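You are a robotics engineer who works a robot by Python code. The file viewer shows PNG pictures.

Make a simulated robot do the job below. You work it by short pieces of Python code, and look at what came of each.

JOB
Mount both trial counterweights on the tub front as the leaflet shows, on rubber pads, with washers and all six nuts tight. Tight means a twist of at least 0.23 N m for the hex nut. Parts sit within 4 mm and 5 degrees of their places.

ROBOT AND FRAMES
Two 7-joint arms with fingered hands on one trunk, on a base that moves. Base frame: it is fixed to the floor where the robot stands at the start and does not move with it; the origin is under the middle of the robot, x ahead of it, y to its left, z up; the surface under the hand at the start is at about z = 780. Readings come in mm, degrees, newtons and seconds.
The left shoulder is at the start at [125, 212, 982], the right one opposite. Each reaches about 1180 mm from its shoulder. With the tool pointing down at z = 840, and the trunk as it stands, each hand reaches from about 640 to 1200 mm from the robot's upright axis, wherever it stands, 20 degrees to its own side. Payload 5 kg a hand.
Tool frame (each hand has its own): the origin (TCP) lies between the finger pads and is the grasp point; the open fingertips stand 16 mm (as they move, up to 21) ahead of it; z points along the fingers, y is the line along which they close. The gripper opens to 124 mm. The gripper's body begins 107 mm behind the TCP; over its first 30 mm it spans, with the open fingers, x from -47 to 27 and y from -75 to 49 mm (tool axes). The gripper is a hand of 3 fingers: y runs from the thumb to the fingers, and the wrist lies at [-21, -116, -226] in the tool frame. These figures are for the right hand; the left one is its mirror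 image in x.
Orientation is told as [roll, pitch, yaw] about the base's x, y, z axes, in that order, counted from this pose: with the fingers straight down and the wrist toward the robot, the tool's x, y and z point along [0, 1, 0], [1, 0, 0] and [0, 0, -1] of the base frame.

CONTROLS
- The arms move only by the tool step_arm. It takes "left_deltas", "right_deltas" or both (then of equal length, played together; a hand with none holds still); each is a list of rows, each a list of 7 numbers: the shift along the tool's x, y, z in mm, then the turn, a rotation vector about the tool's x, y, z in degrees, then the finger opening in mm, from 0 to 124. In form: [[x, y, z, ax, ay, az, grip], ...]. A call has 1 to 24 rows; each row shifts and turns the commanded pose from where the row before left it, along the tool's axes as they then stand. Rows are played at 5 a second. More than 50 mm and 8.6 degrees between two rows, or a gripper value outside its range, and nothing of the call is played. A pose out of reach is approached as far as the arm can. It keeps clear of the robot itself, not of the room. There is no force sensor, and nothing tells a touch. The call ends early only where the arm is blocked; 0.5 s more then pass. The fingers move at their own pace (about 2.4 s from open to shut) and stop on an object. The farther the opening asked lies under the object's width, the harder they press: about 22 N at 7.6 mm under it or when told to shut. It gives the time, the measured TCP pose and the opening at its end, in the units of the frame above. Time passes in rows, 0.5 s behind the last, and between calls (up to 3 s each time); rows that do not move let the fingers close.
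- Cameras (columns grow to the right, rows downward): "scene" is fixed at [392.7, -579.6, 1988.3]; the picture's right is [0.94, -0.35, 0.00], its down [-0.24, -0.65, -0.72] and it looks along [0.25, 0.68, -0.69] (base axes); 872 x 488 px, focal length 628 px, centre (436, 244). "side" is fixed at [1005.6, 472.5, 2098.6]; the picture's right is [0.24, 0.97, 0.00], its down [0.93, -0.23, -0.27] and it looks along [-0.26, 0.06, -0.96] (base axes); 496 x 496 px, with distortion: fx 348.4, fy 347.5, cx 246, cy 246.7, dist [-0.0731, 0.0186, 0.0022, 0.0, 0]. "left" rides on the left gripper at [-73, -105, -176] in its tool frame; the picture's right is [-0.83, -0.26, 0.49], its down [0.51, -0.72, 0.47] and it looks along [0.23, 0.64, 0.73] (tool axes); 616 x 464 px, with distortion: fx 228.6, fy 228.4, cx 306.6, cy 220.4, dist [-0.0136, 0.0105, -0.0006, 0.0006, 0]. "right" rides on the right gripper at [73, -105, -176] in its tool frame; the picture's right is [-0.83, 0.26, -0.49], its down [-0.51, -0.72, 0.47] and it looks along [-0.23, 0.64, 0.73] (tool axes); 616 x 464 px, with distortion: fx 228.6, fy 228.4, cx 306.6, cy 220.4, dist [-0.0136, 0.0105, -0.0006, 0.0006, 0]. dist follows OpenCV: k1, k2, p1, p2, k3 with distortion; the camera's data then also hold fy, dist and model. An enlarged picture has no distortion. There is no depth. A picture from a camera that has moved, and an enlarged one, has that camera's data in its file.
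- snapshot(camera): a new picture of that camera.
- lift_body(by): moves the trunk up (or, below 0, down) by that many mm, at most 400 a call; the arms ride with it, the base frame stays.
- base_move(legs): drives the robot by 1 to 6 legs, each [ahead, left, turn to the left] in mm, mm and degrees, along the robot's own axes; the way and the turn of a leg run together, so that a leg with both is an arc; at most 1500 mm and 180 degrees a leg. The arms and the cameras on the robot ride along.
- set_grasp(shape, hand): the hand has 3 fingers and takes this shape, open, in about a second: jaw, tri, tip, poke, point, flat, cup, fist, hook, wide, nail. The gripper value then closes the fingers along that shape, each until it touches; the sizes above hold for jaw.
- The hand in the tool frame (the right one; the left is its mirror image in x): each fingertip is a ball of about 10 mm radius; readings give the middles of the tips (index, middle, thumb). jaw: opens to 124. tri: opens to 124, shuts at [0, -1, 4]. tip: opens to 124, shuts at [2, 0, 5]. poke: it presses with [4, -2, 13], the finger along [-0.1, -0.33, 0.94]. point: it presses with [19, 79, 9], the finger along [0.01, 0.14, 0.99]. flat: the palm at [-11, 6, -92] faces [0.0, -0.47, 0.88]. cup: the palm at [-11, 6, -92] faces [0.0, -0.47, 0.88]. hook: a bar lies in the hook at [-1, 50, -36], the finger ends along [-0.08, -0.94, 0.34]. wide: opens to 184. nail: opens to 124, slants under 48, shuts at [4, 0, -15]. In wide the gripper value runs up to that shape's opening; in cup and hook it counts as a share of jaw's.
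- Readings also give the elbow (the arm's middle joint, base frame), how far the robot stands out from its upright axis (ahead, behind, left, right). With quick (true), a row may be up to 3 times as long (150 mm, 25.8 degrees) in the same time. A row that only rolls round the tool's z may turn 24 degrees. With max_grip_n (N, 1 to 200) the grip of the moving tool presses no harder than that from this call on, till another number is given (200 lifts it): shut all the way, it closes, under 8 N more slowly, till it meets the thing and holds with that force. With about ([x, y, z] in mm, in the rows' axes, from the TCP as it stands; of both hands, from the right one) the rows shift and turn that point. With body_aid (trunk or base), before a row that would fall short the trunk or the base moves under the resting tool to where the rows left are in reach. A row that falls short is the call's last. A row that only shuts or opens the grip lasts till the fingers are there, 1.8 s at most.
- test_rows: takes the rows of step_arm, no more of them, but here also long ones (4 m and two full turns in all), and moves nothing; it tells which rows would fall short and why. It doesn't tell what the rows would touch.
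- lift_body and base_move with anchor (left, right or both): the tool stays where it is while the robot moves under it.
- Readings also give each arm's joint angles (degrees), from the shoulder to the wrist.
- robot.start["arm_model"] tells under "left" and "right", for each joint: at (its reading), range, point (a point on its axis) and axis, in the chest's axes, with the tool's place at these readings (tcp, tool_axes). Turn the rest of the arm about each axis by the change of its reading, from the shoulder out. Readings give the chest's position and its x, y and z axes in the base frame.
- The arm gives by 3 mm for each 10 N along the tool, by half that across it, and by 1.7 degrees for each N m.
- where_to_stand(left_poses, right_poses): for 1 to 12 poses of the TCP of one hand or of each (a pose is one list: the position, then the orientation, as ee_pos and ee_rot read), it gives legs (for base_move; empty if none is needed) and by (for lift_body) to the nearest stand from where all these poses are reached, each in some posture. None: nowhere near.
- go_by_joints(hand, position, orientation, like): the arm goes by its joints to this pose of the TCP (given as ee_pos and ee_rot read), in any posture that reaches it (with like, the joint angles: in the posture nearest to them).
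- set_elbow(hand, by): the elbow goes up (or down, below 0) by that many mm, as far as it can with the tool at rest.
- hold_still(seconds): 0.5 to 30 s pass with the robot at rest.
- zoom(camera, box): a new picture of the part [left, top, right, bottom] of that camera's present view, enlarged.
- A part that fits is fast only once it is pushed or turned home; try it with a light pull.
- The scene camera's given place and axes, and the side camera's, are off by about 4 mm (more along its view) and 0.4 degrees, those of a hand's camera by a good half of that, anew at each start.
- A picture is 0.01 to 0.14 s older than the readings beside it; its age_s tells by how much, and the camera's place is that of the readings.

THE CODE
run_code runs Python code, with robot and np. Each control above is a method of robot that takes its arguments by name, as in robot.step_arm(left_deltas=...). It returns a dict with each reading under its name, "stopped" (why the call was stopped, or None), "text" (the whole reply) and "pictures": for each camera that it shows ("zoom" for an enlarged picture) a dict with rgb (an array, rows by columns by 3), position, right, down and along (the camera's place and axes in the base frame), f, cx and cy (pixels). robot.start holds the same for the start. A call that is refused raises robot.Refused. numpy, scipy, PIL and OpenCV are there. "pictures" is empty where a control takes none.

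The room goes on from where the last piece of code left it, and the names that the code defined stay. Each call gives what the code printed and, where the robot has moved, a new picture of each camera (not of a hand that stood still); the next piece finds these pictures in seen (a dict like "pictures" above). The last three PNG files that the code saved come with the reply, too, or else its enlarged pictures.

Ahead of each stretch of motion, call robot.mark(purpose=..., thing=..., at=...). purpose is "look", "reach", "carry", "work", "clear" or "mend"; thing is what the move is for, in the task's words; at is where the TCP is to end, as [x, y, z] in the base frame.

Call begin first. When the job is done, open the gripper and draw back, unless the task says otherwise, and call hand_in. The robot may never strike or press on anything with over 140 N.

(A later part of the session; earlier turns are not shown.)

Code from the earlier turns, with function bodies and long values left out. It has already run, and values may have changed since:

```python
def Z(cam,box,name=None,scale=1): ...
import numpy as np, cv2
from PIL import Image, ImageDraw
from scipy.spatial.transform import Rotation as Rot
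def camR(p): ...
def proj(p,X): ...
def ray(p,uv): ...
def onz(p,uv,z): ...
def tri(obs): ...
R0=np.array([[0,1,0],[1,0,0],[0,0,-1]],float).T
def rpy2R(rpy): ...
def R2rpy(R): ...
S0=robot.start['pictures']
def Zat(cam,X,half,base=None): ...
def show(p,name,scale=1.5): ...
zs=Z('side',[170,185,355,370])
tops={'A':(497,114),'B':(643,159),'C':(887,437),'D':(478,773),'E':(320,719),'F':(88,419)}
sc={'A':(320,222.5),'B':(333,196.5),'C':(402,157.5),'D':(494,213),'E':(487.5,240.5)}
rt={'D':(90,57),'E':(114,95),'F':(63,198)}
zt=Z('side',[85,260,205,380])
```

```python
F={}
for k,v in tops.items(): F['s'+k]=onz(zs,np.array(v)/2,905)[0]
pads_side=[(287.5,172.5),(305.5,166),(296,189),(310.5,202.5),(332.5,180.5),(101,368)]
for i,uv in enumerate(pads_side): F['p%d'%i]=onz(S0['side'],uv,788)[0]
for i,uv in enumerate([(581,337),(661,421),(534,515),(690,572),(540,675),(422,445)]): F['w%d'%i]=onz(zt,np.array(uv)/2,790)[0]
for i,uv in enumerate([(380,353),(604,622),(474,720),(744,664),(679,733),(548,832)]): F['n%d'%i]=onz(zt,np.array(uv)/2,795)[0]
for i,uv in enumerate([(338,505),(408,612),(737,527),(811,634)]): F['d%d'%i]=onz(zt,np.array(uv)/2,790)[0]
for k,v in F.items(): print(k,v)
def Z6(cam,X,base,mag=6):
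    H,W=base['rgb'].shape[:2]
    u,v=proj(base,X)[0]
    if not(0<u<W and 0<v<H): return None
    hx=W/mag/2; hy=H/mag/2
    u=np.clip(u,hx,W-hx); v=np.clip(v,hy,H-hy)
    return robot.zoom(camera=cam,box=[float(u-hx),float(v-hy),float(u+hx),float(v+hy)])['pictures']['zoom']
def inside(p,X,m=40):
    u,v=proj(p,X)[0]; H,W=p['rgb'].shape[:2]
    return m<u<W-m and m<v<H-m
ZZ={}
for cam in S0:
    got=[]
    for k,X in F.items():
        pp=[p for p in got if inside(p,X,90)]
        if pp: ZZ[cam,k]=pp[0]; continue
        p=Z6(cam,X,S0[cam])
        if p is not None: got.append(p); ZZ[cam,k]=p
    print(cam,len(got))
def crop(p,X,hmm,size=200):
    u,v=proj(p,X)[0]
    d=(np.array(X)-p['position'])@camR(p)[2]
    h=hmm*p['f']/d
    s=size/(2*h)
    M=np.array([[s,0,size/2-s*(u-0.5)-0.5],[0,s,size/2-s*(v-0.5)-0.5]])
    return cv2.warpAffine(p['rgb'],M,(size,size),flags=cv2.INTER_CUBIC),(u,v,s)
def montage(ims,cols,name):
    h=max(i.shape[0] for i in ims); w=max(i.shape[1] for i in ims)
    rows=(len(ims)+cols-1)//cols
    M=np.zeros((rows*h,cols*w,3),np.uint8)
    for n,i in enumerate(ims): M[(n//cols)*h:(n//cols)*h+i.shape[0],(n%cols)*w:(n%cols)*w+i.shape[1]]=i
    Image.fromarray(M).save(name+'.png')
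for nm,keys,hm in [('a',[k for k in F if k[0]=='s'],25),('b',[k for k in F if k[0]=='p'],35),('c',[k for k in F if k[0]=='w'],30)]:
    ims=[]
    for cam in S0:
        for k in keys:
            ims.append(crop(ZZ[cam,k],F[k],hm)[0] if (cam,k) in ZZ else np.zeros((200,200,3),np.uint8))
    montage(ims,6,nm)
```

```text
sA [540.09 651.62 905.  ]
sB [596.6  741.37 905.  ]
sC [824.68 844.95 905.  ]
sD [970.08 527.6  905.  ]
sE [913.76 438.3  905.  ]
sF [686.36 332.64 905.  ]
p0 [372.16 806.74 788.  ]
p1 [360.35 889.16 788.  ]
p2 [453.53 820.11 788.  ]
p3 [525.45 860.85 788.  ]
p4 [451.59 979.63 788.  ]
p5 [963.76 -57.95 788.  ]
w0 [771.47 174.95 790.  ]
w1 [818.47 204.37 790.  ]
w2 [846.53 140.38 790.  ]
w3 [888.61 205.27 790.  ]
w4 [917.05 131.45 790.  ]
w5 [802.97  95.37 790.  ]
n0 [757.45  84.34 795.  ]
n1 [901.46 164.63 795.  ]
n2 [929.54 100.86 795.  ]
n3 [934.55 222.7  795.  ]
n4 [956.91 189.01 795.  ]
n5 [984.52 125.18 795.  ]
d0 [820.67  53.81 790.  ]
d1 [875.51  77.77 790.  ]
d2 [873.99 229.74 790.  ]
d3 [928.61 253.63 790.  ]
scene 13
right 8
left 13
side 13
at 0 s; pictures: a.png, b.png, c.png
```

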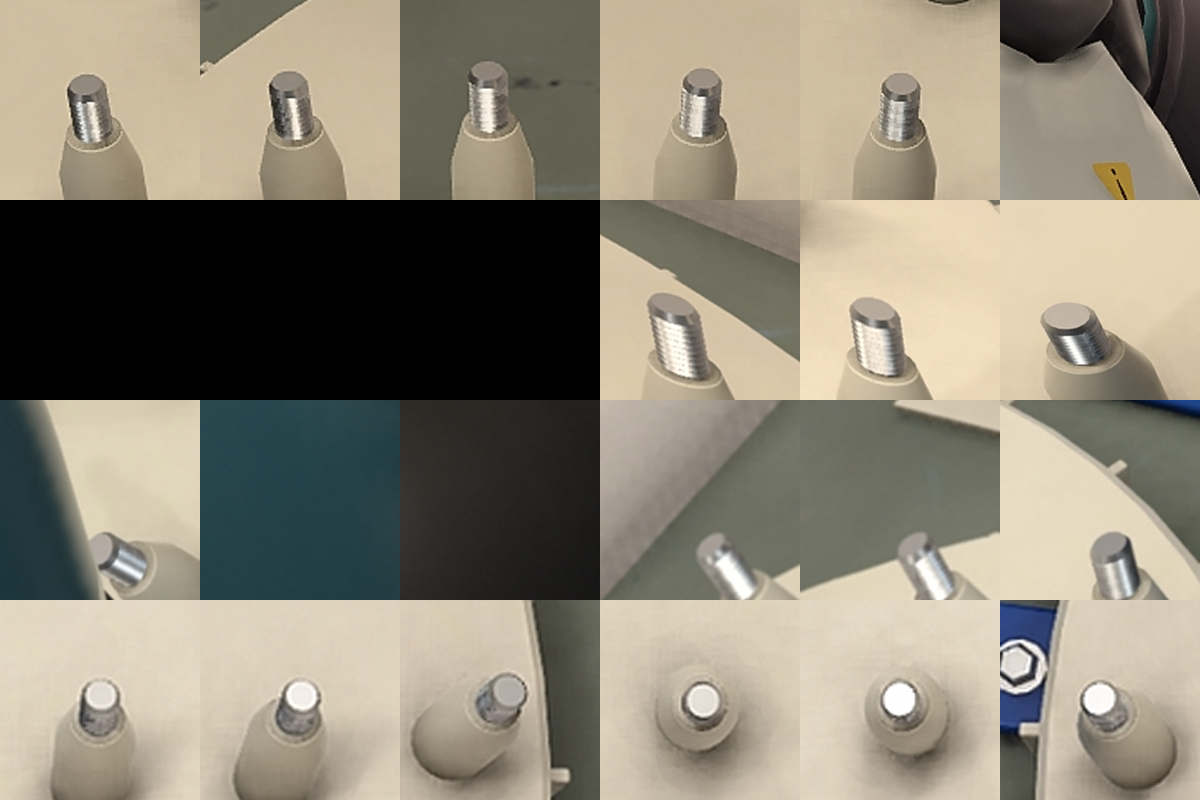

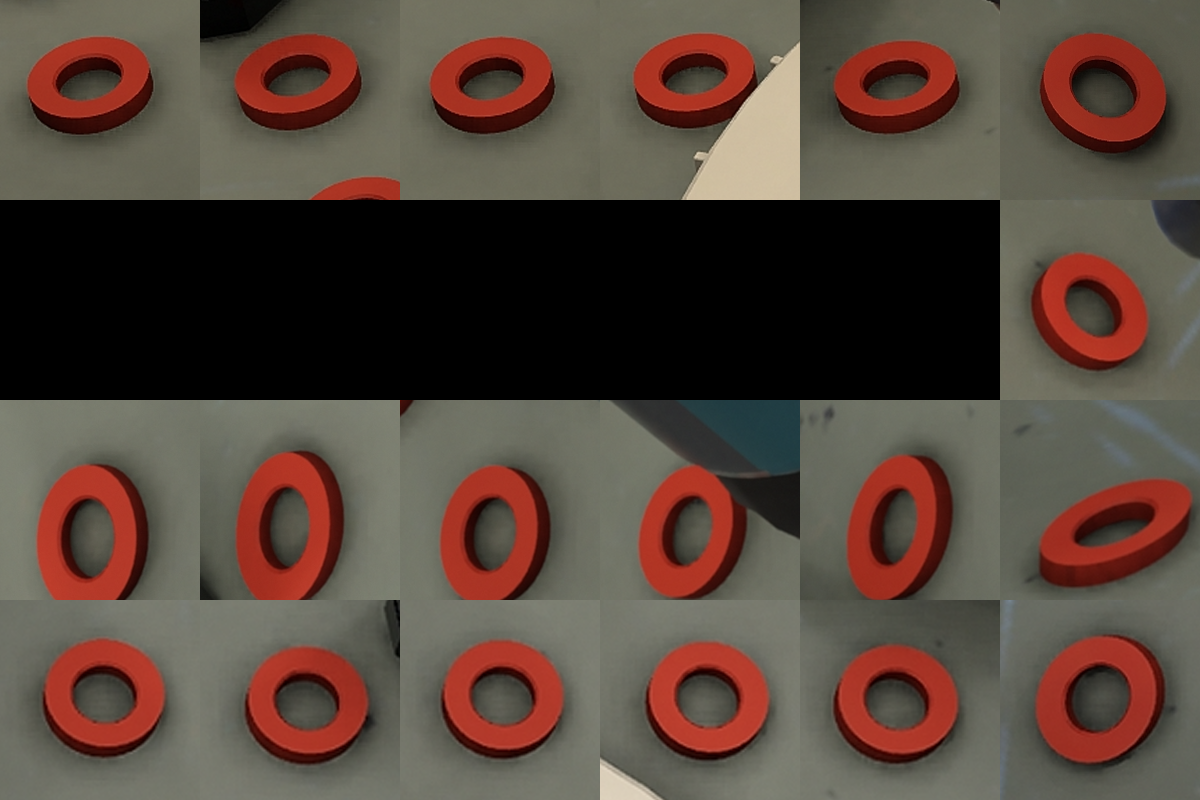

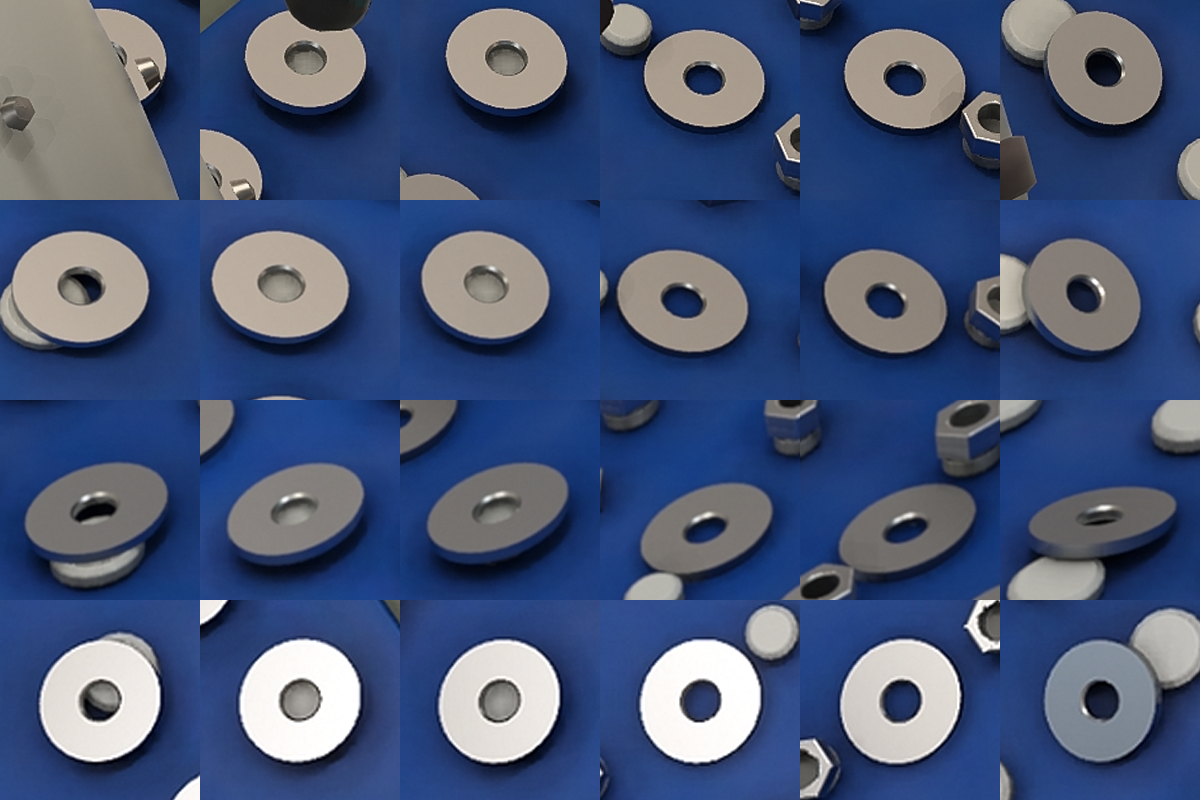

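```python
open('lib.py','a').write('''
from scipy.ndimage import map_coordinates, gaussian_filter
from scipy.optimize import least_squares
def chan(p,mode):
    a=p['rgb'].astype(float)
    if mode=='gray': return a.mean(2)
    if mode=='r': return a[...,0]
    if mode=='red': return a[...,0]-a[...,1]
    if mode=='g': return a[...,1]
    if mode=='b': return a[...,2]
def samp(img,uv):
    return map_coordinates(img,[uv[:,1]-0.5,uv[:,0]-0.5],order=1,mode='nearest')
def fitcircle(p,X0,r,mode='gray',sign=-1,ws=(2.5,1.5,0.8),fixr=False,ang=None,n=72,sig=0.7):
    """horizontal circle at X0's z; sign -1: brighter inside"""
    img=gaussian_filter(chan(p,mode),sig)
    c=np.array(X0,float).copy()
    th=np.radians(np.linspace(0,360,n,endpoint=False) if ang is None else np.array(ang))
    e=np.stack([np.cos(th),np.sin(th),0*th],1)
    for w in ws:
        ts=np.linspace(-w,w,41)
        P=c+(r+ts[None,:,None])*e[:,None,:]
        v=samp(img,proj(p,P.reshape(-1,3))).reshape(len(th),-1)
        g=np.gradient(v,axis=1)
        g=np.abs(g) if sign==0 else g*sign
        j=g[:,1:-1].argmax(1)+1; i=np.arange(len(th))
        a,b,d=g[i,j-1],g[i,j],g[i,j+1]
        den=a-2*b+d; off=np.where(den<-1e-9,0.5*(a-d)/np.minimum(den,-1e-9),0).clip(-1,1)
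        t=ts[j]+off*(ts[1]-ts[0])
        ok=b>0.25*np.median(b[b>=np.median(b)])
        Q=(c+(r+t)[:,None]*e)[ok]
        f=lambda x: np.hypot(Q[:,0]-x[0],Q[:,1]-x[1])-(r if fixr else x[2])
        s=least_squares(f,[c[0],c[1],r],loss='cauchy',f_scale=w/8)
        c[:2]=s.x[:2]
        if not fixr: r=s.x[2]
    res=np.abs(f(s.x))
    return c,r,float(np.median(res)),float((res<0.3).sum()/len(th))
def circ(c,r,n=60):
    th=np.linspace(0,2*np.pi,n); return np.array(c)+r*np.stack([np.cos(th),np.sin(th),0*th],1)
def crop(p,X,hmm,size=200,curves=(),pts=()):
    u,v=proj(p,X)[0]
    d=(np.array(X)-p['position'])@camR(p)[2]
    h=hmm*p['f']/d
    s=size/(2*h)
    M=np.array([[s,0,size/2-s*(u-0.5)-0.5],[0,s,size/2-s*(v-0.5)-0.5]])
    im=cv2.warpAffine(p['rgb'],M,(size,size),flags=cv2.INTER_CUBIC)
    for C in curves:
        q=(proj(p,C)-[u,v])*s+size/2-0.5
        cv2.polylines(im,[np.round(q*16).astype(np.int32)],False,(0,255,0),1,cv2.LINE_AA,4)
    for P in pts:
        q=(proj(p,P)[0]-[u,v])*s+size/2-0.5
        cv2.circle(im,tuple(int(t) for t in np.round(q*16)),24,(255,0,255),-1,cv2.LINE_AA,4)
    return im,(u,v,s)
def uncrop(info,xy,size=200):
    u,v,s=info; return (np.array(xy,float)-size/2)/s+[u,v]
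''')
exec(open('lib.py').read())
picks={ # crop coords
('scene','sA'):(86,84),('scene','sB'):(88,81),('scene','sC'):(87,71),('scene','sD'):(101,78),('scene','sE'):(100,83),
('right','sD'):(72,105),('right','sE'):(75,110),('right','sF'):(67,118),
('left','sA'):(103,148),('left','sD'):(111,143),('left','sE'):(114,144),('left','sF'):(109,144),
('side','sA'):(101,94),('side','sB'):(102,93),('side','sC'):(110,90),('side','sD'):(103,99),('side','sE'):(99,97),('side','sF'):(100,97),
('scene','p0'):(89,76),('scene','p1'):(97,73),('scene','p2'):(92,75),('scene','p3'):(94,72),('scene','p4'):(96,78),('scene','p5'):(105,87),
('right','p5'):(93,106),
('left','p0'):(86,138),('left','p1'):(84,127),('left','p2'):(88,136),('left','p3'):(86,132),('left','p4'):(92,128),('left','p5'):(115,123),
('side','p0'):(104,93),('side','p1'):(109,99),('side','p2'):(104,95),('side','p3'):(109,96),('side','p4'):(99,99),('side','p5'):(96,99),
('scene','w1'):(105,57),('scene','w2'):(106,58),('scene','w3'):(104,77),('scene','w4'):(104,78),
('right','w0'):(81,86),('right','w1'):(81,83),('right','w2'):(86,84),('right','w3'):(83,100),('right','w4'):(86,99),
('left','w0'):(95,108),('left','w1'):(95,108),('left','w2'):(97,108),('left','w3'):(106,127),('left','w4'):(106,127),
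('side','w0'):(100,100),('side','w1'):(101,99),('side','w2'):(100,100),('side','w3'):(101,100),('side','w4'):(100,100)}
hm={'s':25,'p':35,'w':30}; r0={'s':3.9,'p':21,'w':18}
OBS={}; ims={'s':[],'p':[],'w':[]}
for (cam,k),xy in picks.items():
    p=ZZ[cam,k]; uv=uncrop(crop(p,F[k],hm[k[0]])[1],xy)
    X=onz(p,uv,F[k][2])[0]
    if k[0]=='s':
        c,r,e,fr=fitcircle(p,X,3.9,'gray',0,ws=(0.7,0.5),fixr=False)
        if fr<0.7: c=X
    elif k[0]=='p': c,r,e,fr=fitcircle(p,X,21,'red',-1,ws=(1.5,1,0.7))
    else: c,r,e,fr=fitcircle(p,X,18,'r',-1,ws=(1.5,1,0.7))
    OBS[cam,k]=proj(p,c)[0]
    print(cam,k,c,round(r,2),round(e,2),round(fr,2))
    ims[k[0]].append(crop(p,c,hm[k[0]]*(0.5 if k[0]=='s' else 1),curves=[circ(c,r)])[0])
montage(ims['s'],6,'a');montage(ims['p'],6,'b');montage(ims['w'],6,'c')
```

```text
scene sA [538.04 658.58 905.  ] 3.93 0.15 0.79
scene sB [595.45 749.68 905.  ] 4.03 0.16 0.71
scene sC [825.49 857.73 905.  ] 4.0 0.16 0.68
scene sD [974.17 534.87 905.  ] 4.0 0.12 0.76
scene sE [916.53 443.62 905.  ] 3.98 0.09 0.9
right sD [963.26 528.61 905.  ] 3.91 0.15 0.74
right sE [906.58 438.91 905.  ] 3.9 0.1 0.81
right sF [679.28 334.07 905.  ] 3.94 0.07 0.81
left sA [527.84 654.27 905.  ] 3.92 0.23 0.57
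left sD [951.14 529.78 905.  ] 3.87 0.19 0.69
left sE [894.63 441.45 905.  ] 3.92 0.26 0.56
left sF [671.88 338.41 905.  ] 3.86 0.1 0.72
side sA [539.16 652.05 905.  ] 3.74 0.1 0.81
side sB [595.85 742.04 905.  ] 3.75 0.13 0.83
side sC [822.64 848.   905.  ] 4.18 0.16 0.74
side sD [970.52 528.32 905.  ] 3.89 0.08 0.97
side sE [913.57 438.24 905.  ] 3.92 0.11 0.92
side sF [686.11 332.58 905.  ] 3.9 0.1 0.89
scene p0 [370.15 820.17 788.  ] 21.08 0.11 0.89
scene p1 [361.04 903.89 788.  ] 21.12 0.15 0.79
scene p2 [452.79 833.35 788.  ] 21.07 0.1 0.86
scene p3 [526.65 876.53 788.  ] 21.06 0.09 0.92
scene p4 [452.1  992.31 788.  ] 21.1 0.13 0.86
scene p5 [968.02 -54.11 788.  ] 21.1 0.07 0.96
right p5 [960.15 -57.19 788.  ] 21.07 0.12 0.85
left p0 [363.3  815.04 788.  ] 20.9 0.06 1.0
left p1 [354.66 897.96 788.  ] 20.9 0.07 0.99
left p2 [445.09 826.99 788.  ] 20.88 0.09 0.97
left p3 [518.07 868.63 788.  ] 20.76 0.11 0.79
left p4 [444.89 983.98 788.  ] 20.86 0.13 0.86
left p5 [949.04 -51.92 788.  ] 20.73 0.14 0.64
side p0 [369.96 809.04 788.  ] 20.88 0.12 0.9
side p1 [361.06 891.86 788.  ] 20.87 0.13 0.88
side p2 [451.92 821.85 788.  ] 20.88 0.12 0.82
side p3 [525.06 864.2  788.  ] 20.89 0.13 0.82
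side p4 [451.24 978.98 788.  ] 20.91 0.13 0.78
side p5 [963.23 -59.17 788.  ] 20.94 0.11 0.86
scene w1 [826.47 218.06 790.  ] 18.23 0.05 0.82
scene w2 [854.9  153.35 790.  ] 18.23 0.07 1.0
scene w3 [893.4  212.26 790.  ] 18.12 0.05 0.99
scene w4 [922.05 137.95 790.  ] 18.11 0.06 0.97
right w0 [772.8 181.5 790. ] 18.34 0.06 0.94
right w1 [820.38 211.32 790.  ] 18.35 0.05 1.0
right w2 [849.03 146.14 790.  ] 18.37 0.05 0.97
right w3 [885.52 208.72 790.  ] 18.07 0.07 1.0
right w4 [914.24 134.55 790.  ] 18.1 0.08 0.96
left w0 [769.66 177.67 790.  ] 18.16 0.06 0.93
left w1 [816.5  207.44 790.  ] 18.14 0.13 0.88
left w2 [844.44 142.77 790.  ] 18.17 0.09 0.82
left w3 [876.68 210.59 790.  ] 17.86 0.15 0.75
left w4 [904.7 137.3 790. ] 17.86 0.13 0.74
side w0 [771.73 174.88 790.  ] 18.04 0.09 0.93
side w1 [818.54 204.43 790.  ] 18.08 0.08 0.9
side w2 [846.84 140.14 790.  ] 18.08 0.1 0.93
side w3 [888.92 205.42 790.  ] 18.0 0.1 0.94
side w4 [917.44 131.53 790.  ] 17.93 0.1 0.94
at 0 s; pictures: a.png, b.png, c.png
```

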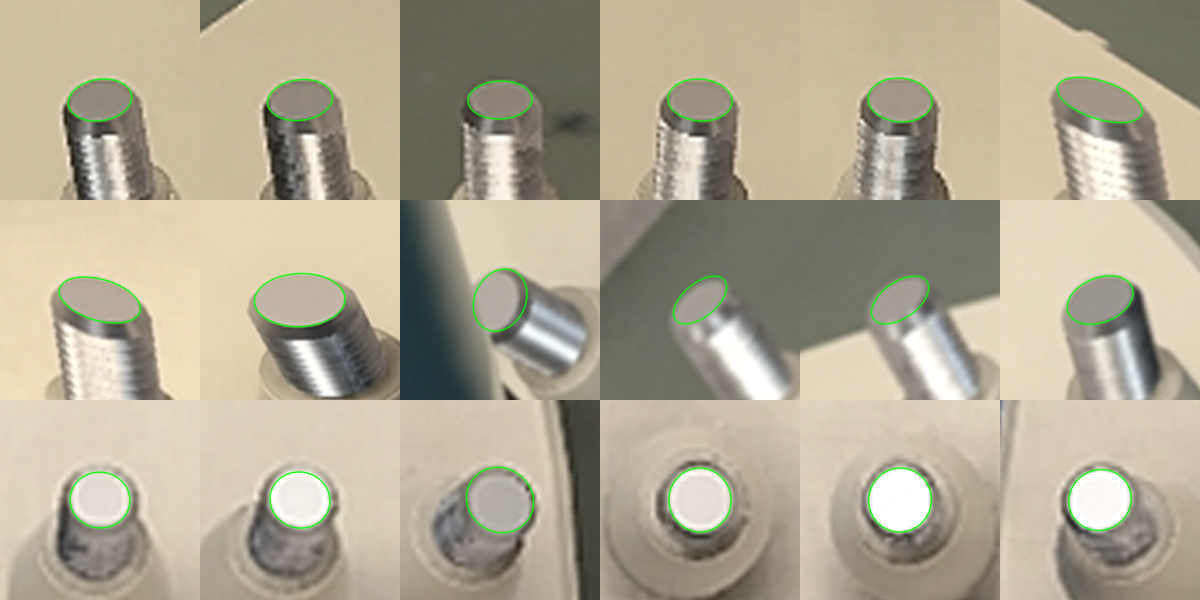

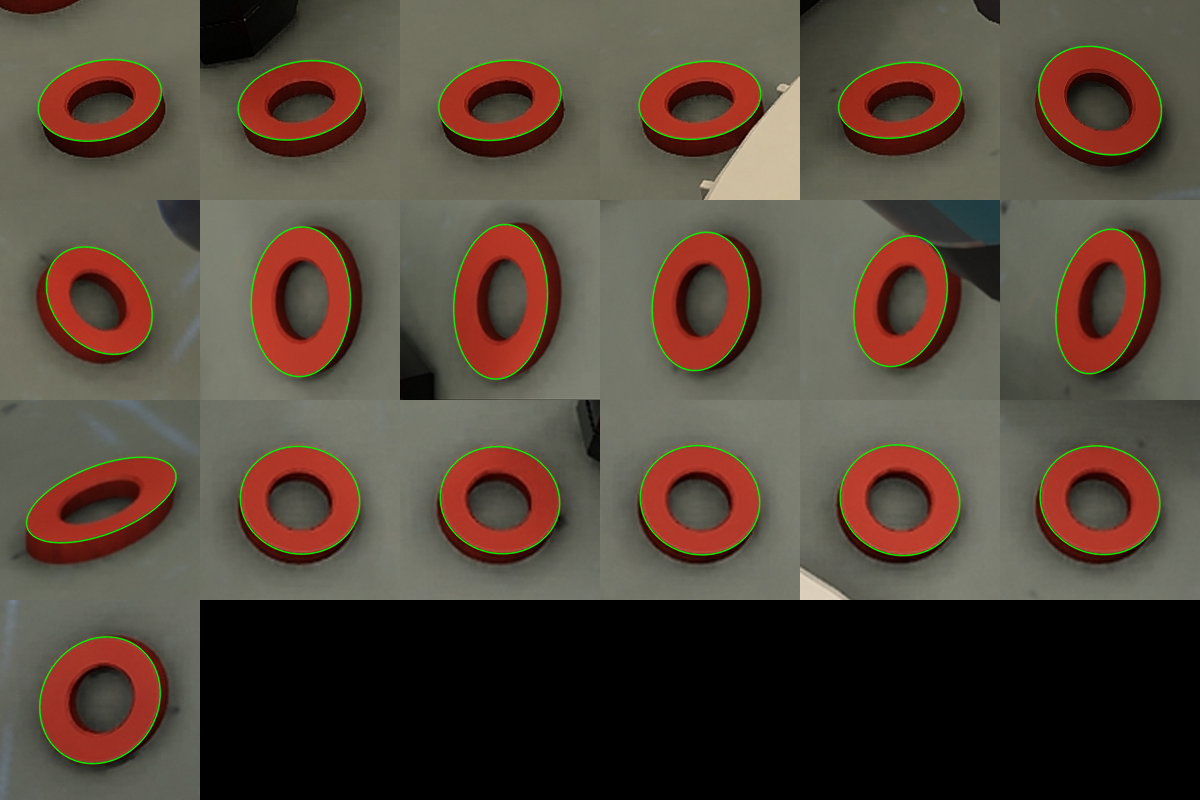

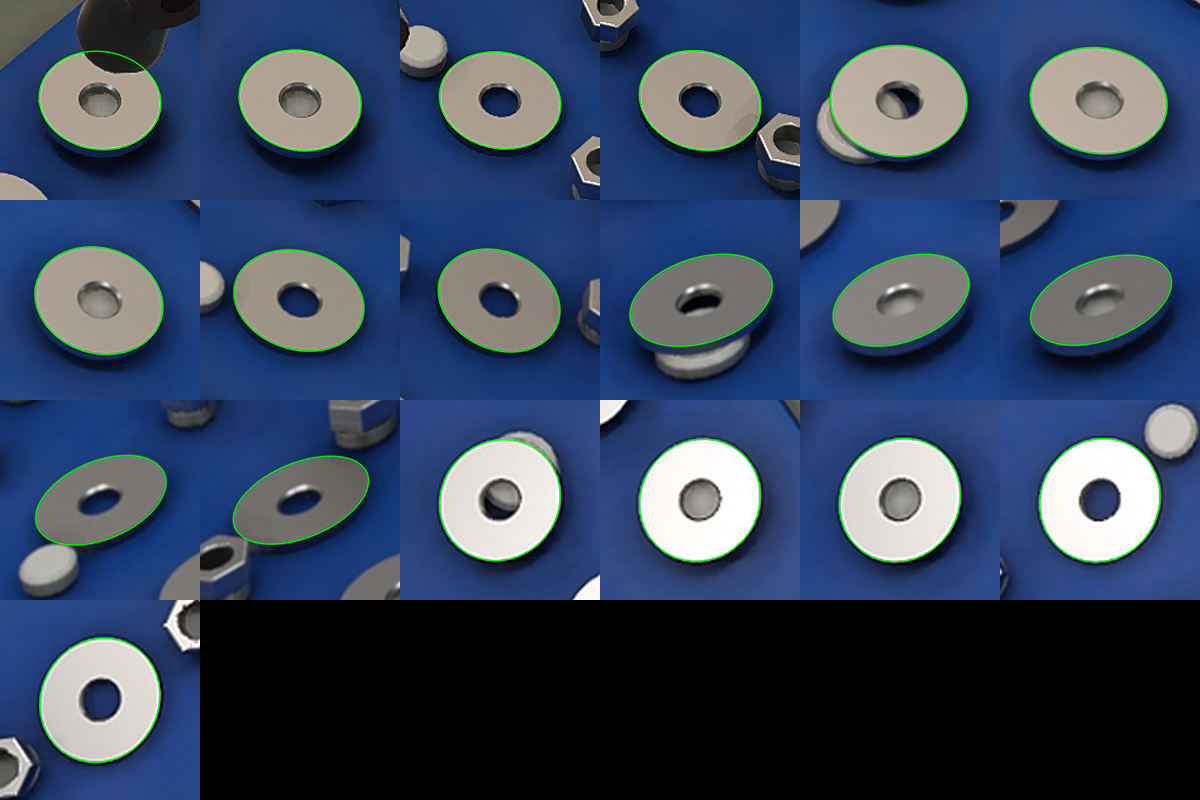

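```python
open('lib.py','a').write('''
def meta(p): return {k:v for k,v in p.items() if k!='rgb'}
def corr(p,x):
    """x: 3 shift (camera axes, mm), 3 rotvec (camera axes, deg)"""
    R=camR(p); q=dict(p)
    q['position']=np.array(p['position'])+np.array(x[:3])@R
    R2=Rot.from_rotvec(np.radians(x[3:6])).as_matrix().T@R
    q['right'],q['down'],q['along']=R2
    return q
''')
exec(open('lib.py').read())
OB=[dict(cam=cam,k=k,p=meta(ZZ[cam,k]),uv=uv,g=(cam,0),s=(0.3 if k[0]=='s' else 0.15)) for (cam,k),uv in OBS.items()]
cams=['scene','side','left','right']
def BA(OB,F0,extra=None,verbose=True,psig=(0.4,0.08)):
    keys=sorted({o['k'] for o in OB}); gs=sorted({o['g'] for o in OB if o['cam'] in('left','right')},key=str)
    def unpack(x):
        C={c:x[6*i:6*i+6] for i,c in enumerate(cams)}; n=24
        G={g:x[n+6*i:n+6*i+6] for i,g in enumerate(gs)}; n+=6*len(gs)
        P={k:x[n+3*i:n+3*i+3] for i,k in enumerate(keys)}
        return C,G,P
    def res(x,split=False):
        C,G,P=unpack(x); r=[]; cache={}
        for o in OB:
            cx=C[o['cam']]+G.get(o['g'],0)
            key=(o['g'])
            if key not in cache: 
                q=corr(o['p'],cx); cache[key]=(q['position'],np.array([q['right'],q['down'],q['along']]))
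            pos,R=cache[key]
            if 'n' not in o:
                d=ray(o['p'],o['uv'])[0]@camR(o['p']).T; o['n']=d
            c=R@(P[o['k']]-pos); d=o['n']
            e=np.cross(c,d)
            r.append(e/o['s'])
        ro=np.concatenate(r); r=[ro]
        for c in cams:
            s=[3,3,5,.3,.3,.3] if c in('scene','side') else [1.7,1.7,2.5,.18,.18,.18]
            r.append(C[c]/s)
        for g in gs: r.append(G[g]/([psig[0]]*3+[psig[1]]*3))
        if extra: r.append(extra(P))
        return ro if split else np.concatenate(r)
    x0=np.concatenate([np.zeros(24+6*len(gs))]+[F0[k] for k in keys])
    s=least_squares(res,x0,loss='soft_l1',f_scale=2,x_scale='jac')
    C,G,P=unpack(s.x)
    ro=res(s.x,True).reshape(-1,3); e=np.linalg.norm(ro,axis=1)*[o['s'] for o in OB]
    cov=np.linalg.inv(s.jac.T@s.jac); sd=unpack(np.sqrt(np.diag(cov)))
    if verbose:
        for c in cams: print(c,C[c],'+-',sd[0][c])
        for k in keys: print(k,P[k],'+-',sd[2][k],[(o['cam'][:2],round(float(ee),2)) for o,ee in zip(OB,e) if o['k']==k and ee>0.35])
        print('rms',np.sqrt((e**2).mean()))
    return C,G,P
def extra(P):
    r=[]
    z=np.array([P['s'+k][2] for k in 'ABCDEF']); r+=list((z-z.mean())/0.05)
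    z=np.array([P['p%d'%k][2] for k in range(6)]); r+=list((z-z.mean())/0.05); r.append((z.mean()-788)/2)
    z=np.array([P['w%d'%k][2] for k in range(3)]); r+=list((z-z.mean())/0.05)
    r.append((P['w3'][2]-P['w4'][2])/0.05)
    return np.array(r)
CC,GG,PP=BA(OB,F,extra)
for a,b in ['AB','DE','BC','EF','AC','DF','AF','CD']: print(a,b,np.linalg.norm(PP['s'+a]-PP['s'+b]))
print((PP['sA']+PP['sD'])/2,(PP['sB']+PP['sE'])/2,(PP['sC']+PP['sF'])/2)
```

```text
scene [-0.75  0.74  4.02 -0.15 -0.15  0.21] +- [2.04 1.66 3.22 0.05 0.08 0.08]
side [-0.79 -1.78 -4.17  0.12  0.24  0.09] +- [1.98 1.9  2.83 0.06 0.08 0.1 ]
left [-0.61 -0.59 -1.52  0.15 -0.21 -0.12] +- [1.3  1.28 1.54 0.1  0.1  0.1 ]
right [-0.12  0.05  1.99 -0.01 -0.11  0.08] +- [1.32 1.26 1.4  0.11 0.11 0.1 ]
p0 [365.18 817.3  787.36] +- [1.8  1.95 1.57] []
p1 [356.26 900.71 787.36] +- [1.9  2.13 1.57] []
p2 [447.58 829.89 787.35] +- [1.79 1.96 1.57] []
p3 [521.17 872.33 787.35] +- [1.84 2.05 1.57] []
p4 [447.04 988.11 787.35] +- [1.98 2.32 1.57] []
p5 [959.45 -55.73 787.35] +- [1.88 1.71 1.57] []
sA [533.48 658.86 900.62] +- [1.61 1.58 1.4 ] [('le', 0.41)]
sB [590.83 749.72 900.62] +- [1.72 1.75 1.4 ] []
sC [820.06 855.94 900.62] +- [2.   2.03 1.4 ] []
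sD [968.15 533.02 900.62] +- [1.95 1.6  1.4 ] []
sE [910.6  442.38 900.61] +- [1.8  1.47 1.4 ] []
sF [681.33 336.67 900.62] +- [1.47 1.27 1.4 ] []
w0 [769.4  180.96 797.43] +- [1.56 1.34 1.54] []
w1 [816.18 210.3  797.41] +- [1.62 1.36 1.54] []
w2 [844.21 146.18 797.42] +- [1.66 1.41 1.54] []
w3 [885.55 209.46 789.38] +- [1.72 1.42 1.56] []
w4 [914.01 135.41 789.39] +- [1.76 1.48 1.56] []
rms 0.10369484889102451
A B 107.44527950386714
D E 107.3637104766935
B C 252.6443614995872
E F 252.46593584281513
A C 347.8061755743479
D F 347.58495153402384
A F 354.48944831936063
C D 355.2638754626525
[750.81 595.94 900.62] [750.72 596.05 900.62] [750.69 596.31 900.62]
at 0 s; pictures: none, as the robot has not moved
```

```python
def K(p,cam): return corr(p,CC[cam])
def ZK(cam,X,mag=6):
    base=K(robot.snapshot(camera=cam)['pictures'][cam],cam)
    p=Z6(cam,X,base,mag)
    return None if p is None else K(p,cam)
# vertical-plane rectification through an axis
def vrect(p,X,z0,z1,hw,ppm=10):
    d=np.array(X[:2])-p['position'][:2]; d/=np.linalg.norm(d); e=np.array([d[1],-d[0]])
    ss=np.arange(-hw,hw,1/ppm); zs_=np.arange(z1,z0,-1/ppm)
    Sg,Zg=np.meshgrid(ss,zs_)
    P=np.stack([X[0]+Sg*e[0],X[1]+Sg*e[1],Zg],-1).reshape(-1,3)
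    uv=proj(p,P).reshape(*Sg.shape,2).astype(np.float32)-0.5
    im=cv2.remap(p['rgb'],uv[...,0],uv[...,1],cv2.INTER_CUBIC)
    for z in range(int(np.ceil(z0/5)*5),int(z1),5):
        y=int((z1-z)*ppm); cv2.line(im,(0,y),(25,y),(255,255,0),1); cv2.putText(im,str(z),(27,y+4),0,0.4,(255,255,0),1)
    return im
def hrect(p,X,hw,ppm=4,grid=None):
    # top view: up = +x, left = +y
    ss=np.arange(-hw,hw,1/ppm)+0.5/ppm
    U,V=np.meshgrid(ss,ss)
    P=np.stack([X[0]-V,X[1]-U,0*U+X[2]],-1).reshape(-1,3)
    uv=proj(p,P).reshape(*U.shape,2).astype(np.float32)-0.5
    return cv2.remap(p['rgb'],uv[...,0],uv[...,1],cv2.INTER_CUBIC)
pe=ZK('scene',PP['sE']-[0,0,30]); pr=ZK('right',PP['sE']-[0,0,30])
X=PP['sE']
def C(z,r): return circ([X[0],X[1],z],r)
cur=[C(900.6,3.9),C(884.6,7),C(872,10.5),C(840,10.5)]
montage([crop(pe,X-[0,0,30],40,600,cur)[0],crop(pr,X-[0,0,30],40,600,cur)[0]],2,'a')
montage([vrect(pe,X,820,915,25),vrect(pr,X,820,915,25)],2,'b')
pw1=ZK('side',[560,1130,840],3.5); pw2=ZK('scene',[600,1150,840],4)
a=(pw1['rgb']/255.)**0.5*255; b=(pw2['rgb']/255.)**0.5*255
montage([a.astype(np.uint8),b.astype(np.uint8)],2,'c')
```

```text
at 0 s; pictures: a.png, b.png, c.png
```

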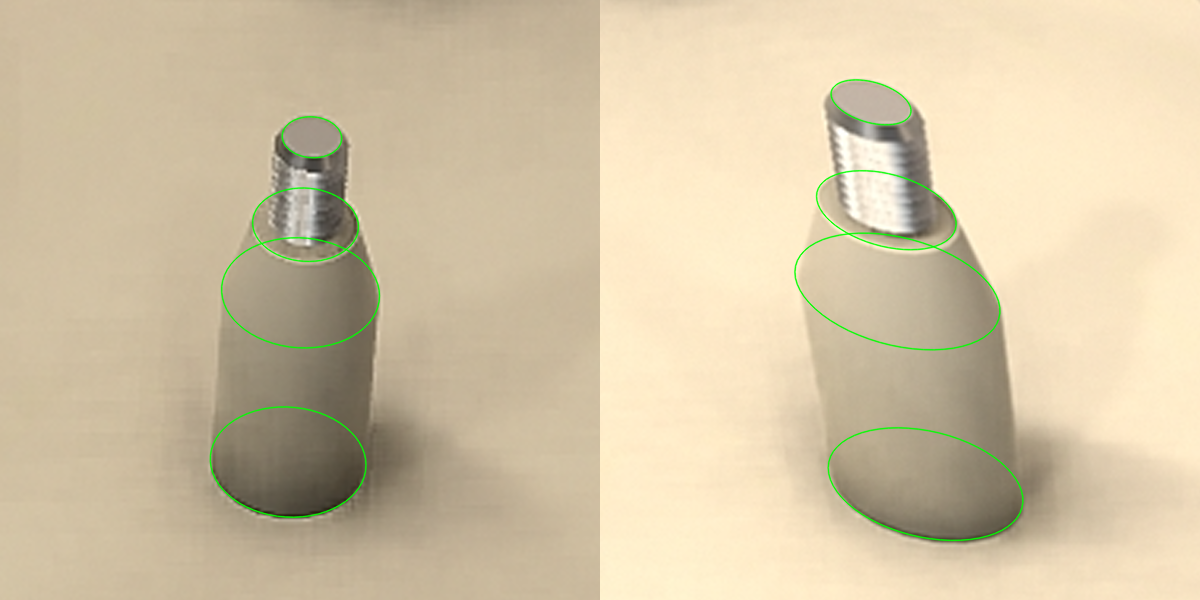

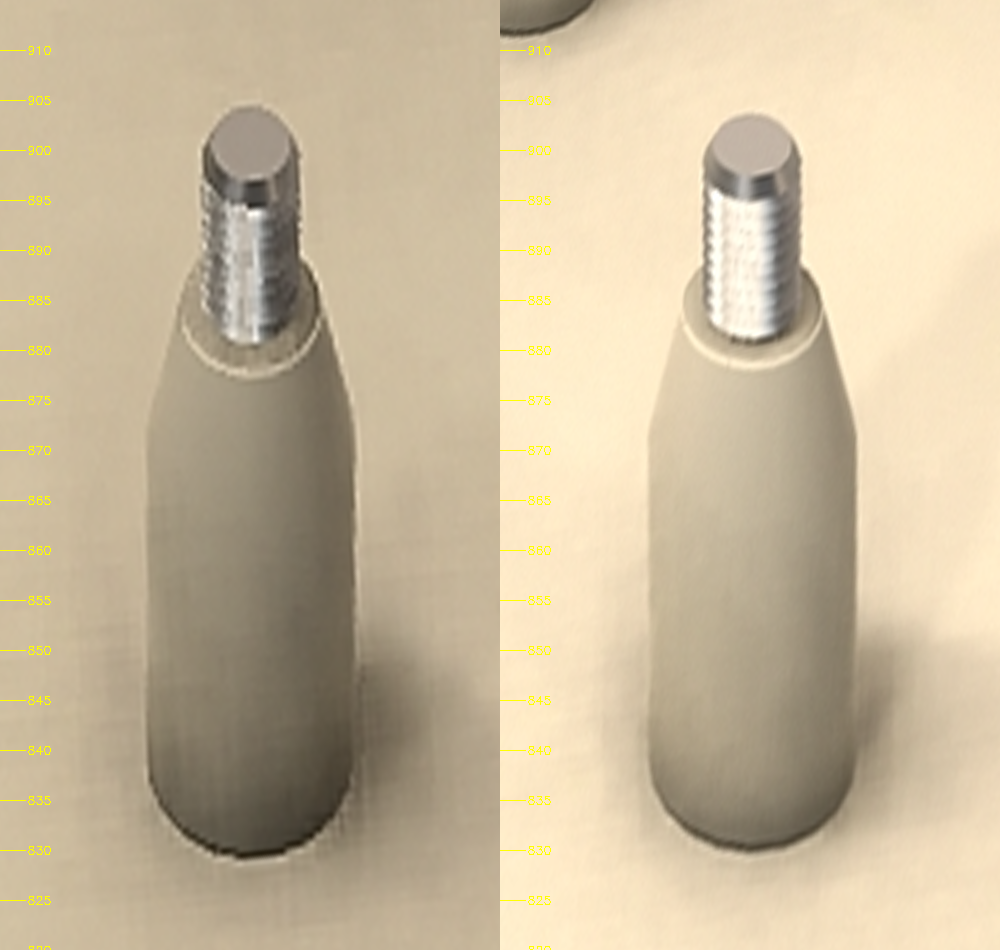

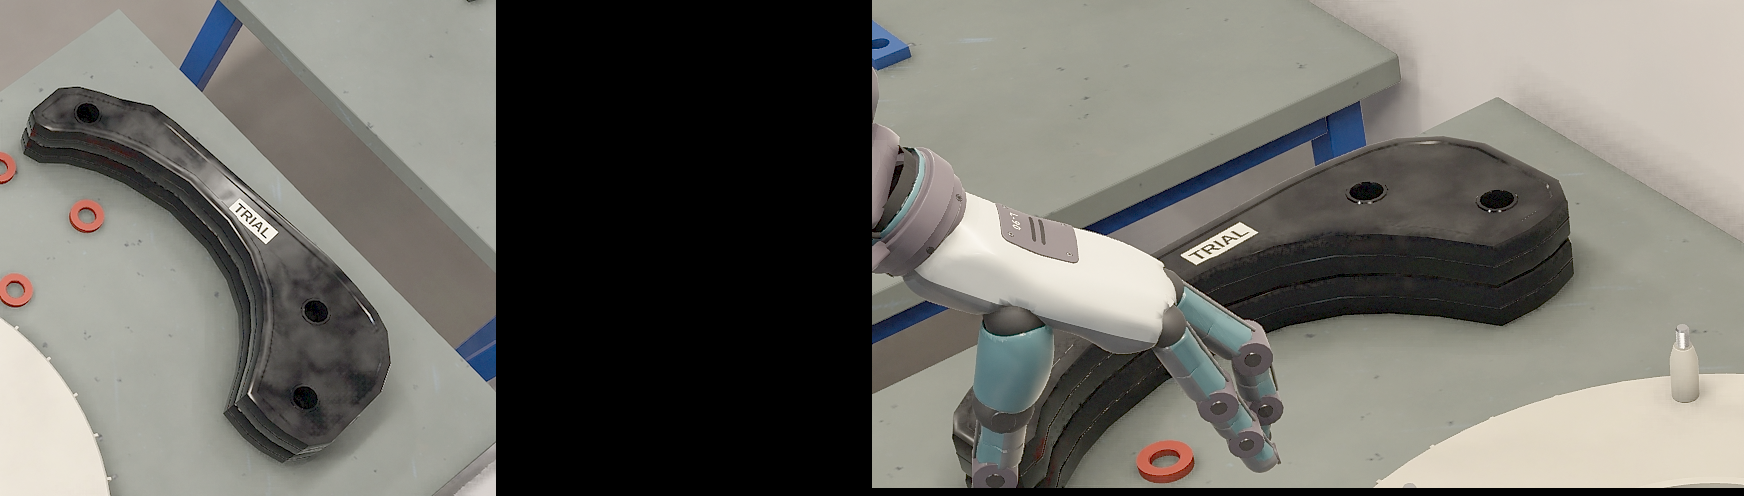

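```python
def gam(im,g=0.5): return ((im/255.)**g*255).astype(np.uint8)
for a,b in [((315,310),(1366-872,191)),((305,398),(1496-872,199))]:
    print(tri([(pw1,a),(pw2,b)]))
pl=ZK('left',[370,1000,850],4)
Image.fromarray(gam(pl['rgb'])).resize((1232,928),Image.LANCZOS).save('a.png')
Image.fromarray(gam(hrect(pw1,[560,1110,855],270,2))).save('b.png')
```

```text
(array([ 655.78, 1176.44,  860.81]), array([0.4, 0.4]))
(array([ 751.87, 1128.69,  859.35]), array([0.5, 0.5]))
at 0 s; pictures: a.png, b.png
```

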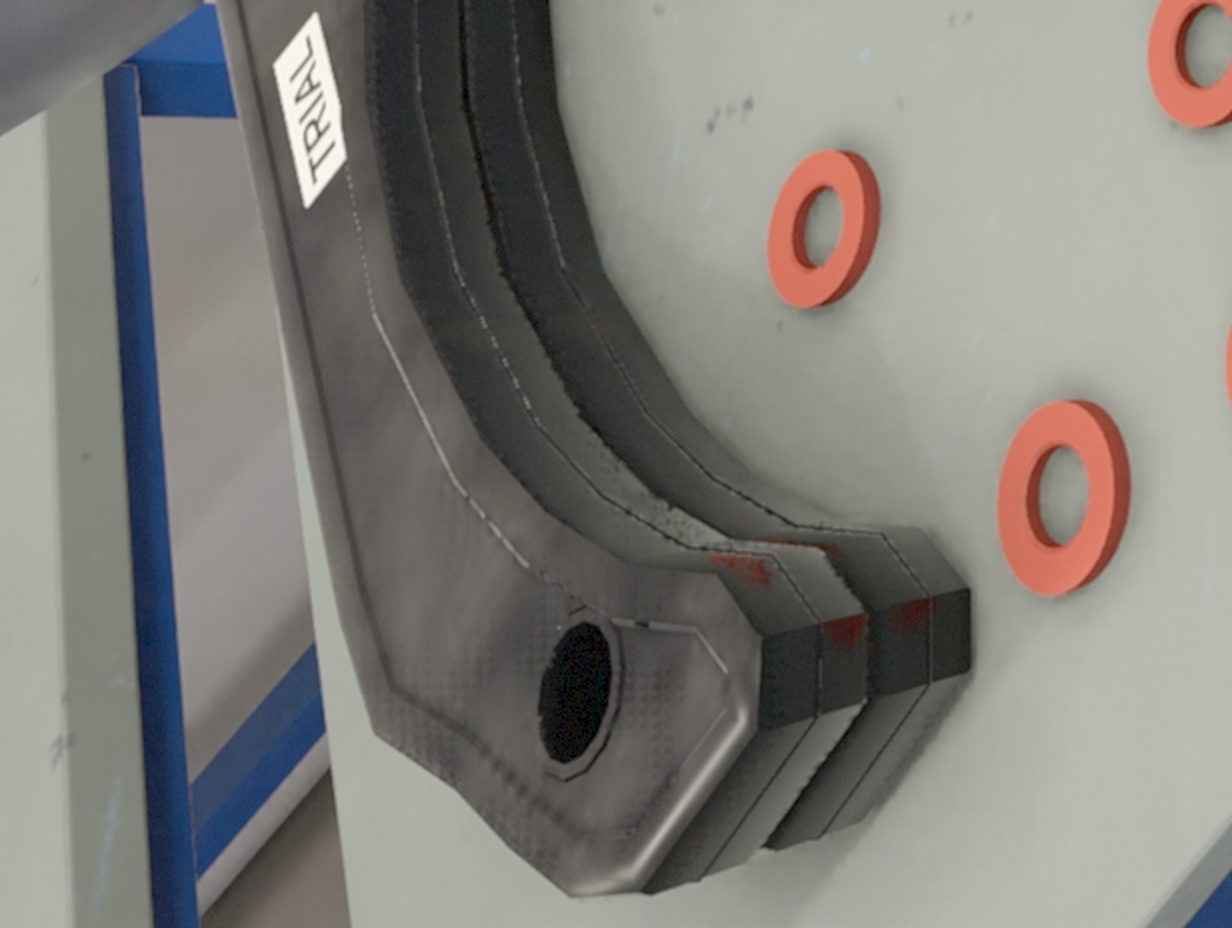

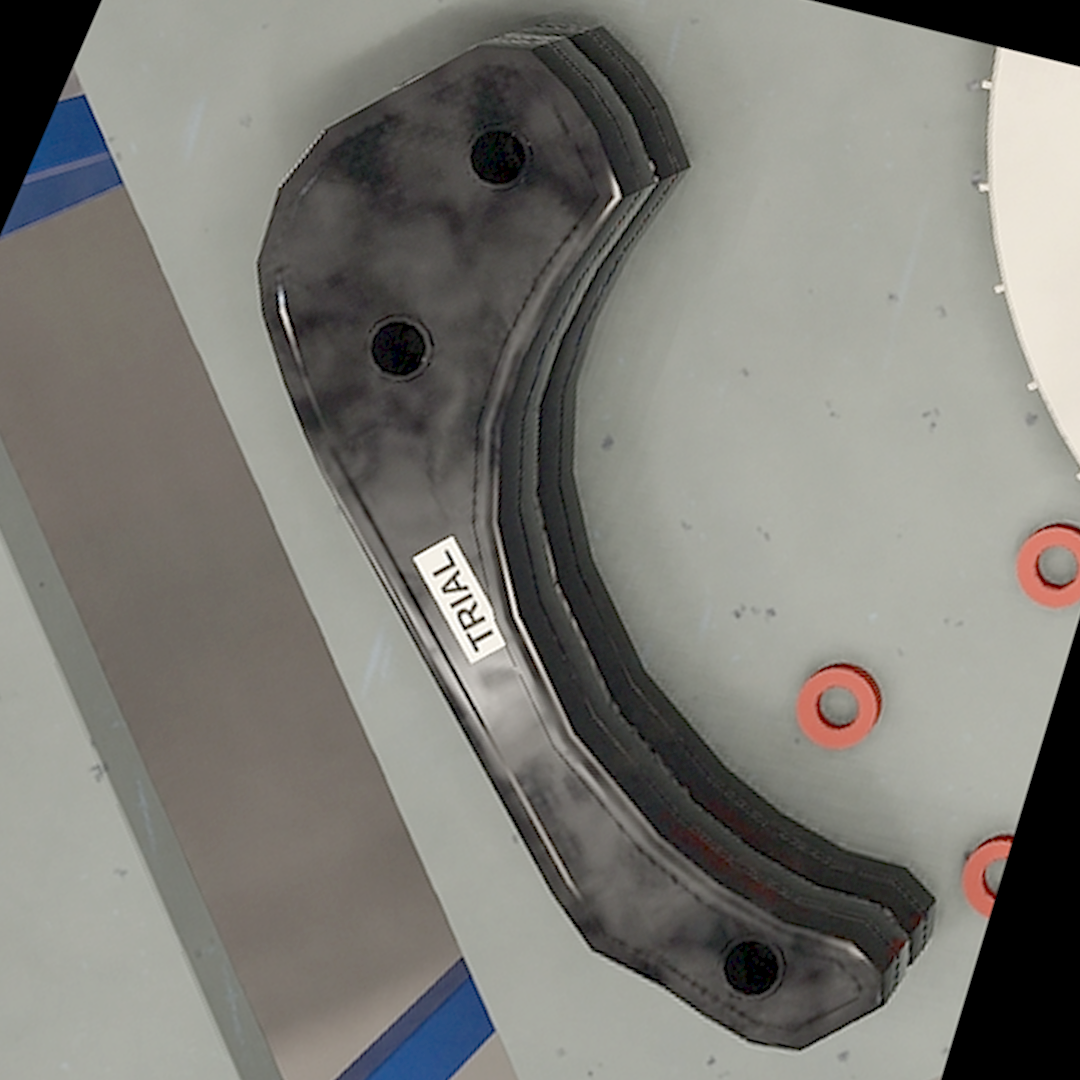

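```python
import time
ZW=859.4
HW={}
for k,X in dict(H1=[751.9,1128.7,ZW],H2=[655.8,1176.4,ZW],H3=[347,1001,ZW]).items():
    ims=[]
    for cam in ['side','scene','left']:
        p=ZK(cam,X)
        if p is None: continue
        c,r,e,fr=fitcircle(p,X,13,'gray',1,ws=(3,1.5,1),sig=1.0)
        print(k,cam,c,round(r,2),round(e,2),fr); HW[k,cam]=(c,r,fr)
# outline from the rectified picture (z=855) re-projected on z=859.4
ol=np.array([(533,50),(485,44),(405,87),(325,131),(279,190),(258,264),(266,325),(300,428),(345,515),(420,650),(500,790),(560,905),(592,948),(660,983),(753,1040),(800,1049),(884,1003),(882,968),(855,940),(805,928),(740,895),(660,835),(578,740),(522,620),(499,520),(501,420),(517,358),(560,285),(622,196),(598,132),(570,88)],float)
P=np.stack([560+270-ol[:,1]/2,1110+270-ol[:,0]/2,0*ol[:,0]+855],1)
OL=onz(pw1,proj(pw1,P),ZW)
x,y=OL[:,0],OL[:,1]; cr=x*np.roll(y,-1)-np.roll(x,-1)*y; A=cr.sum()/2
cen=np.array([((x+np.roll(x,-1))*cr).sum(),((y+np.roll(y,-1))*cr).sum()])/(6*A)
print('area',A,'centroid',cen)
im=gam(hrect(pw1,[560,1110,ZW],270,2)).copy()
t=lambda X:(int((1380-X[1])*2),int((830-X[0])*2))
cv2.polylines(im,[np.array([t(X) for X in OL])],True,(0,255,0),1); cv2.circle(im,t(cen),5,(255,0,255),-1)
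Image.fromarray(im).save('a.png')
```

```text
H1 side [ 752.08 1128.8   859.4 ] 13.65 0.15 0.8055555555555556
H1 scene [ 752.05 1128.42  859.4 ] 13.68 0.13 0.7638888888888888
H1 left [ 752.61 1127.39  859.4 ] 13.36 0.4 0.3333333333333333
H2 side [ 656.96 1178.24  859.4 ] 13.69 0.12 0.8472222222222222
H2 scene [ 656.79 1177.97  859.4 ] 13.68 0.12 0.75
H2 left [ 655.38 1177.18  859.4 ] 13.23 0.46 0.2361111111111111
H3 side [ 348.32 1002.46  859.4 ] 13.71 0.15 0.7638888888888888
H3 scene [349.47 999.72 859.4 ] 15.61 0.2 0.2638888888888889
H3 left [ 348.17 1002.54  859.4 ] 13.63 0.1 0.9027777777777778
area 47781.81374126955 centroid [ 585.57 1128.07]
at 0 s; pictures: a.png
```

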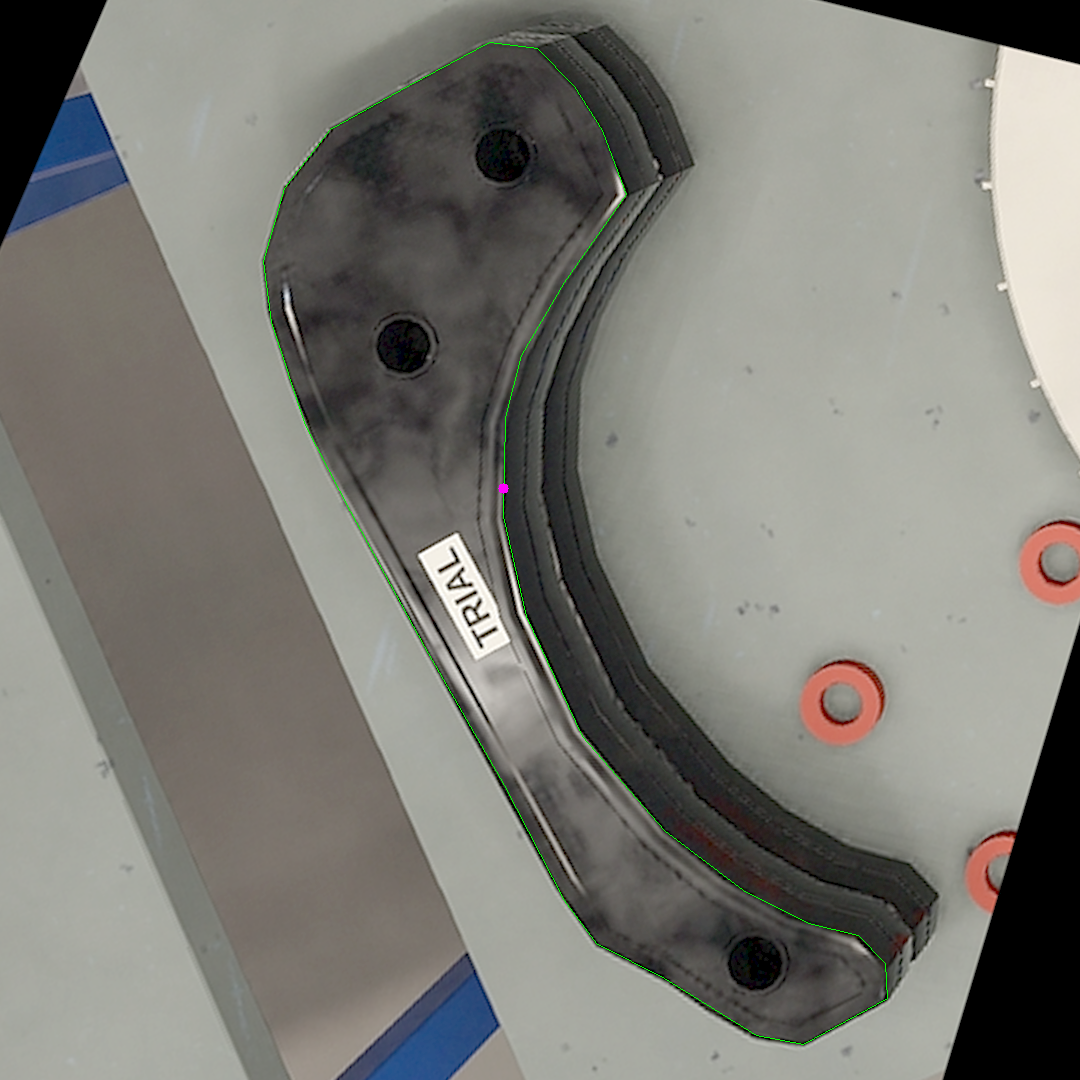

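```python
p=Z('side',[0,30,280,310],'a',2)
p=Z('scene',[0,150,500,488],'b',1.5)
p=Z('right',[230,130,450,380],'c',2)
```

```text
at 0 s; pictures: a.png, b.png, c.png
```

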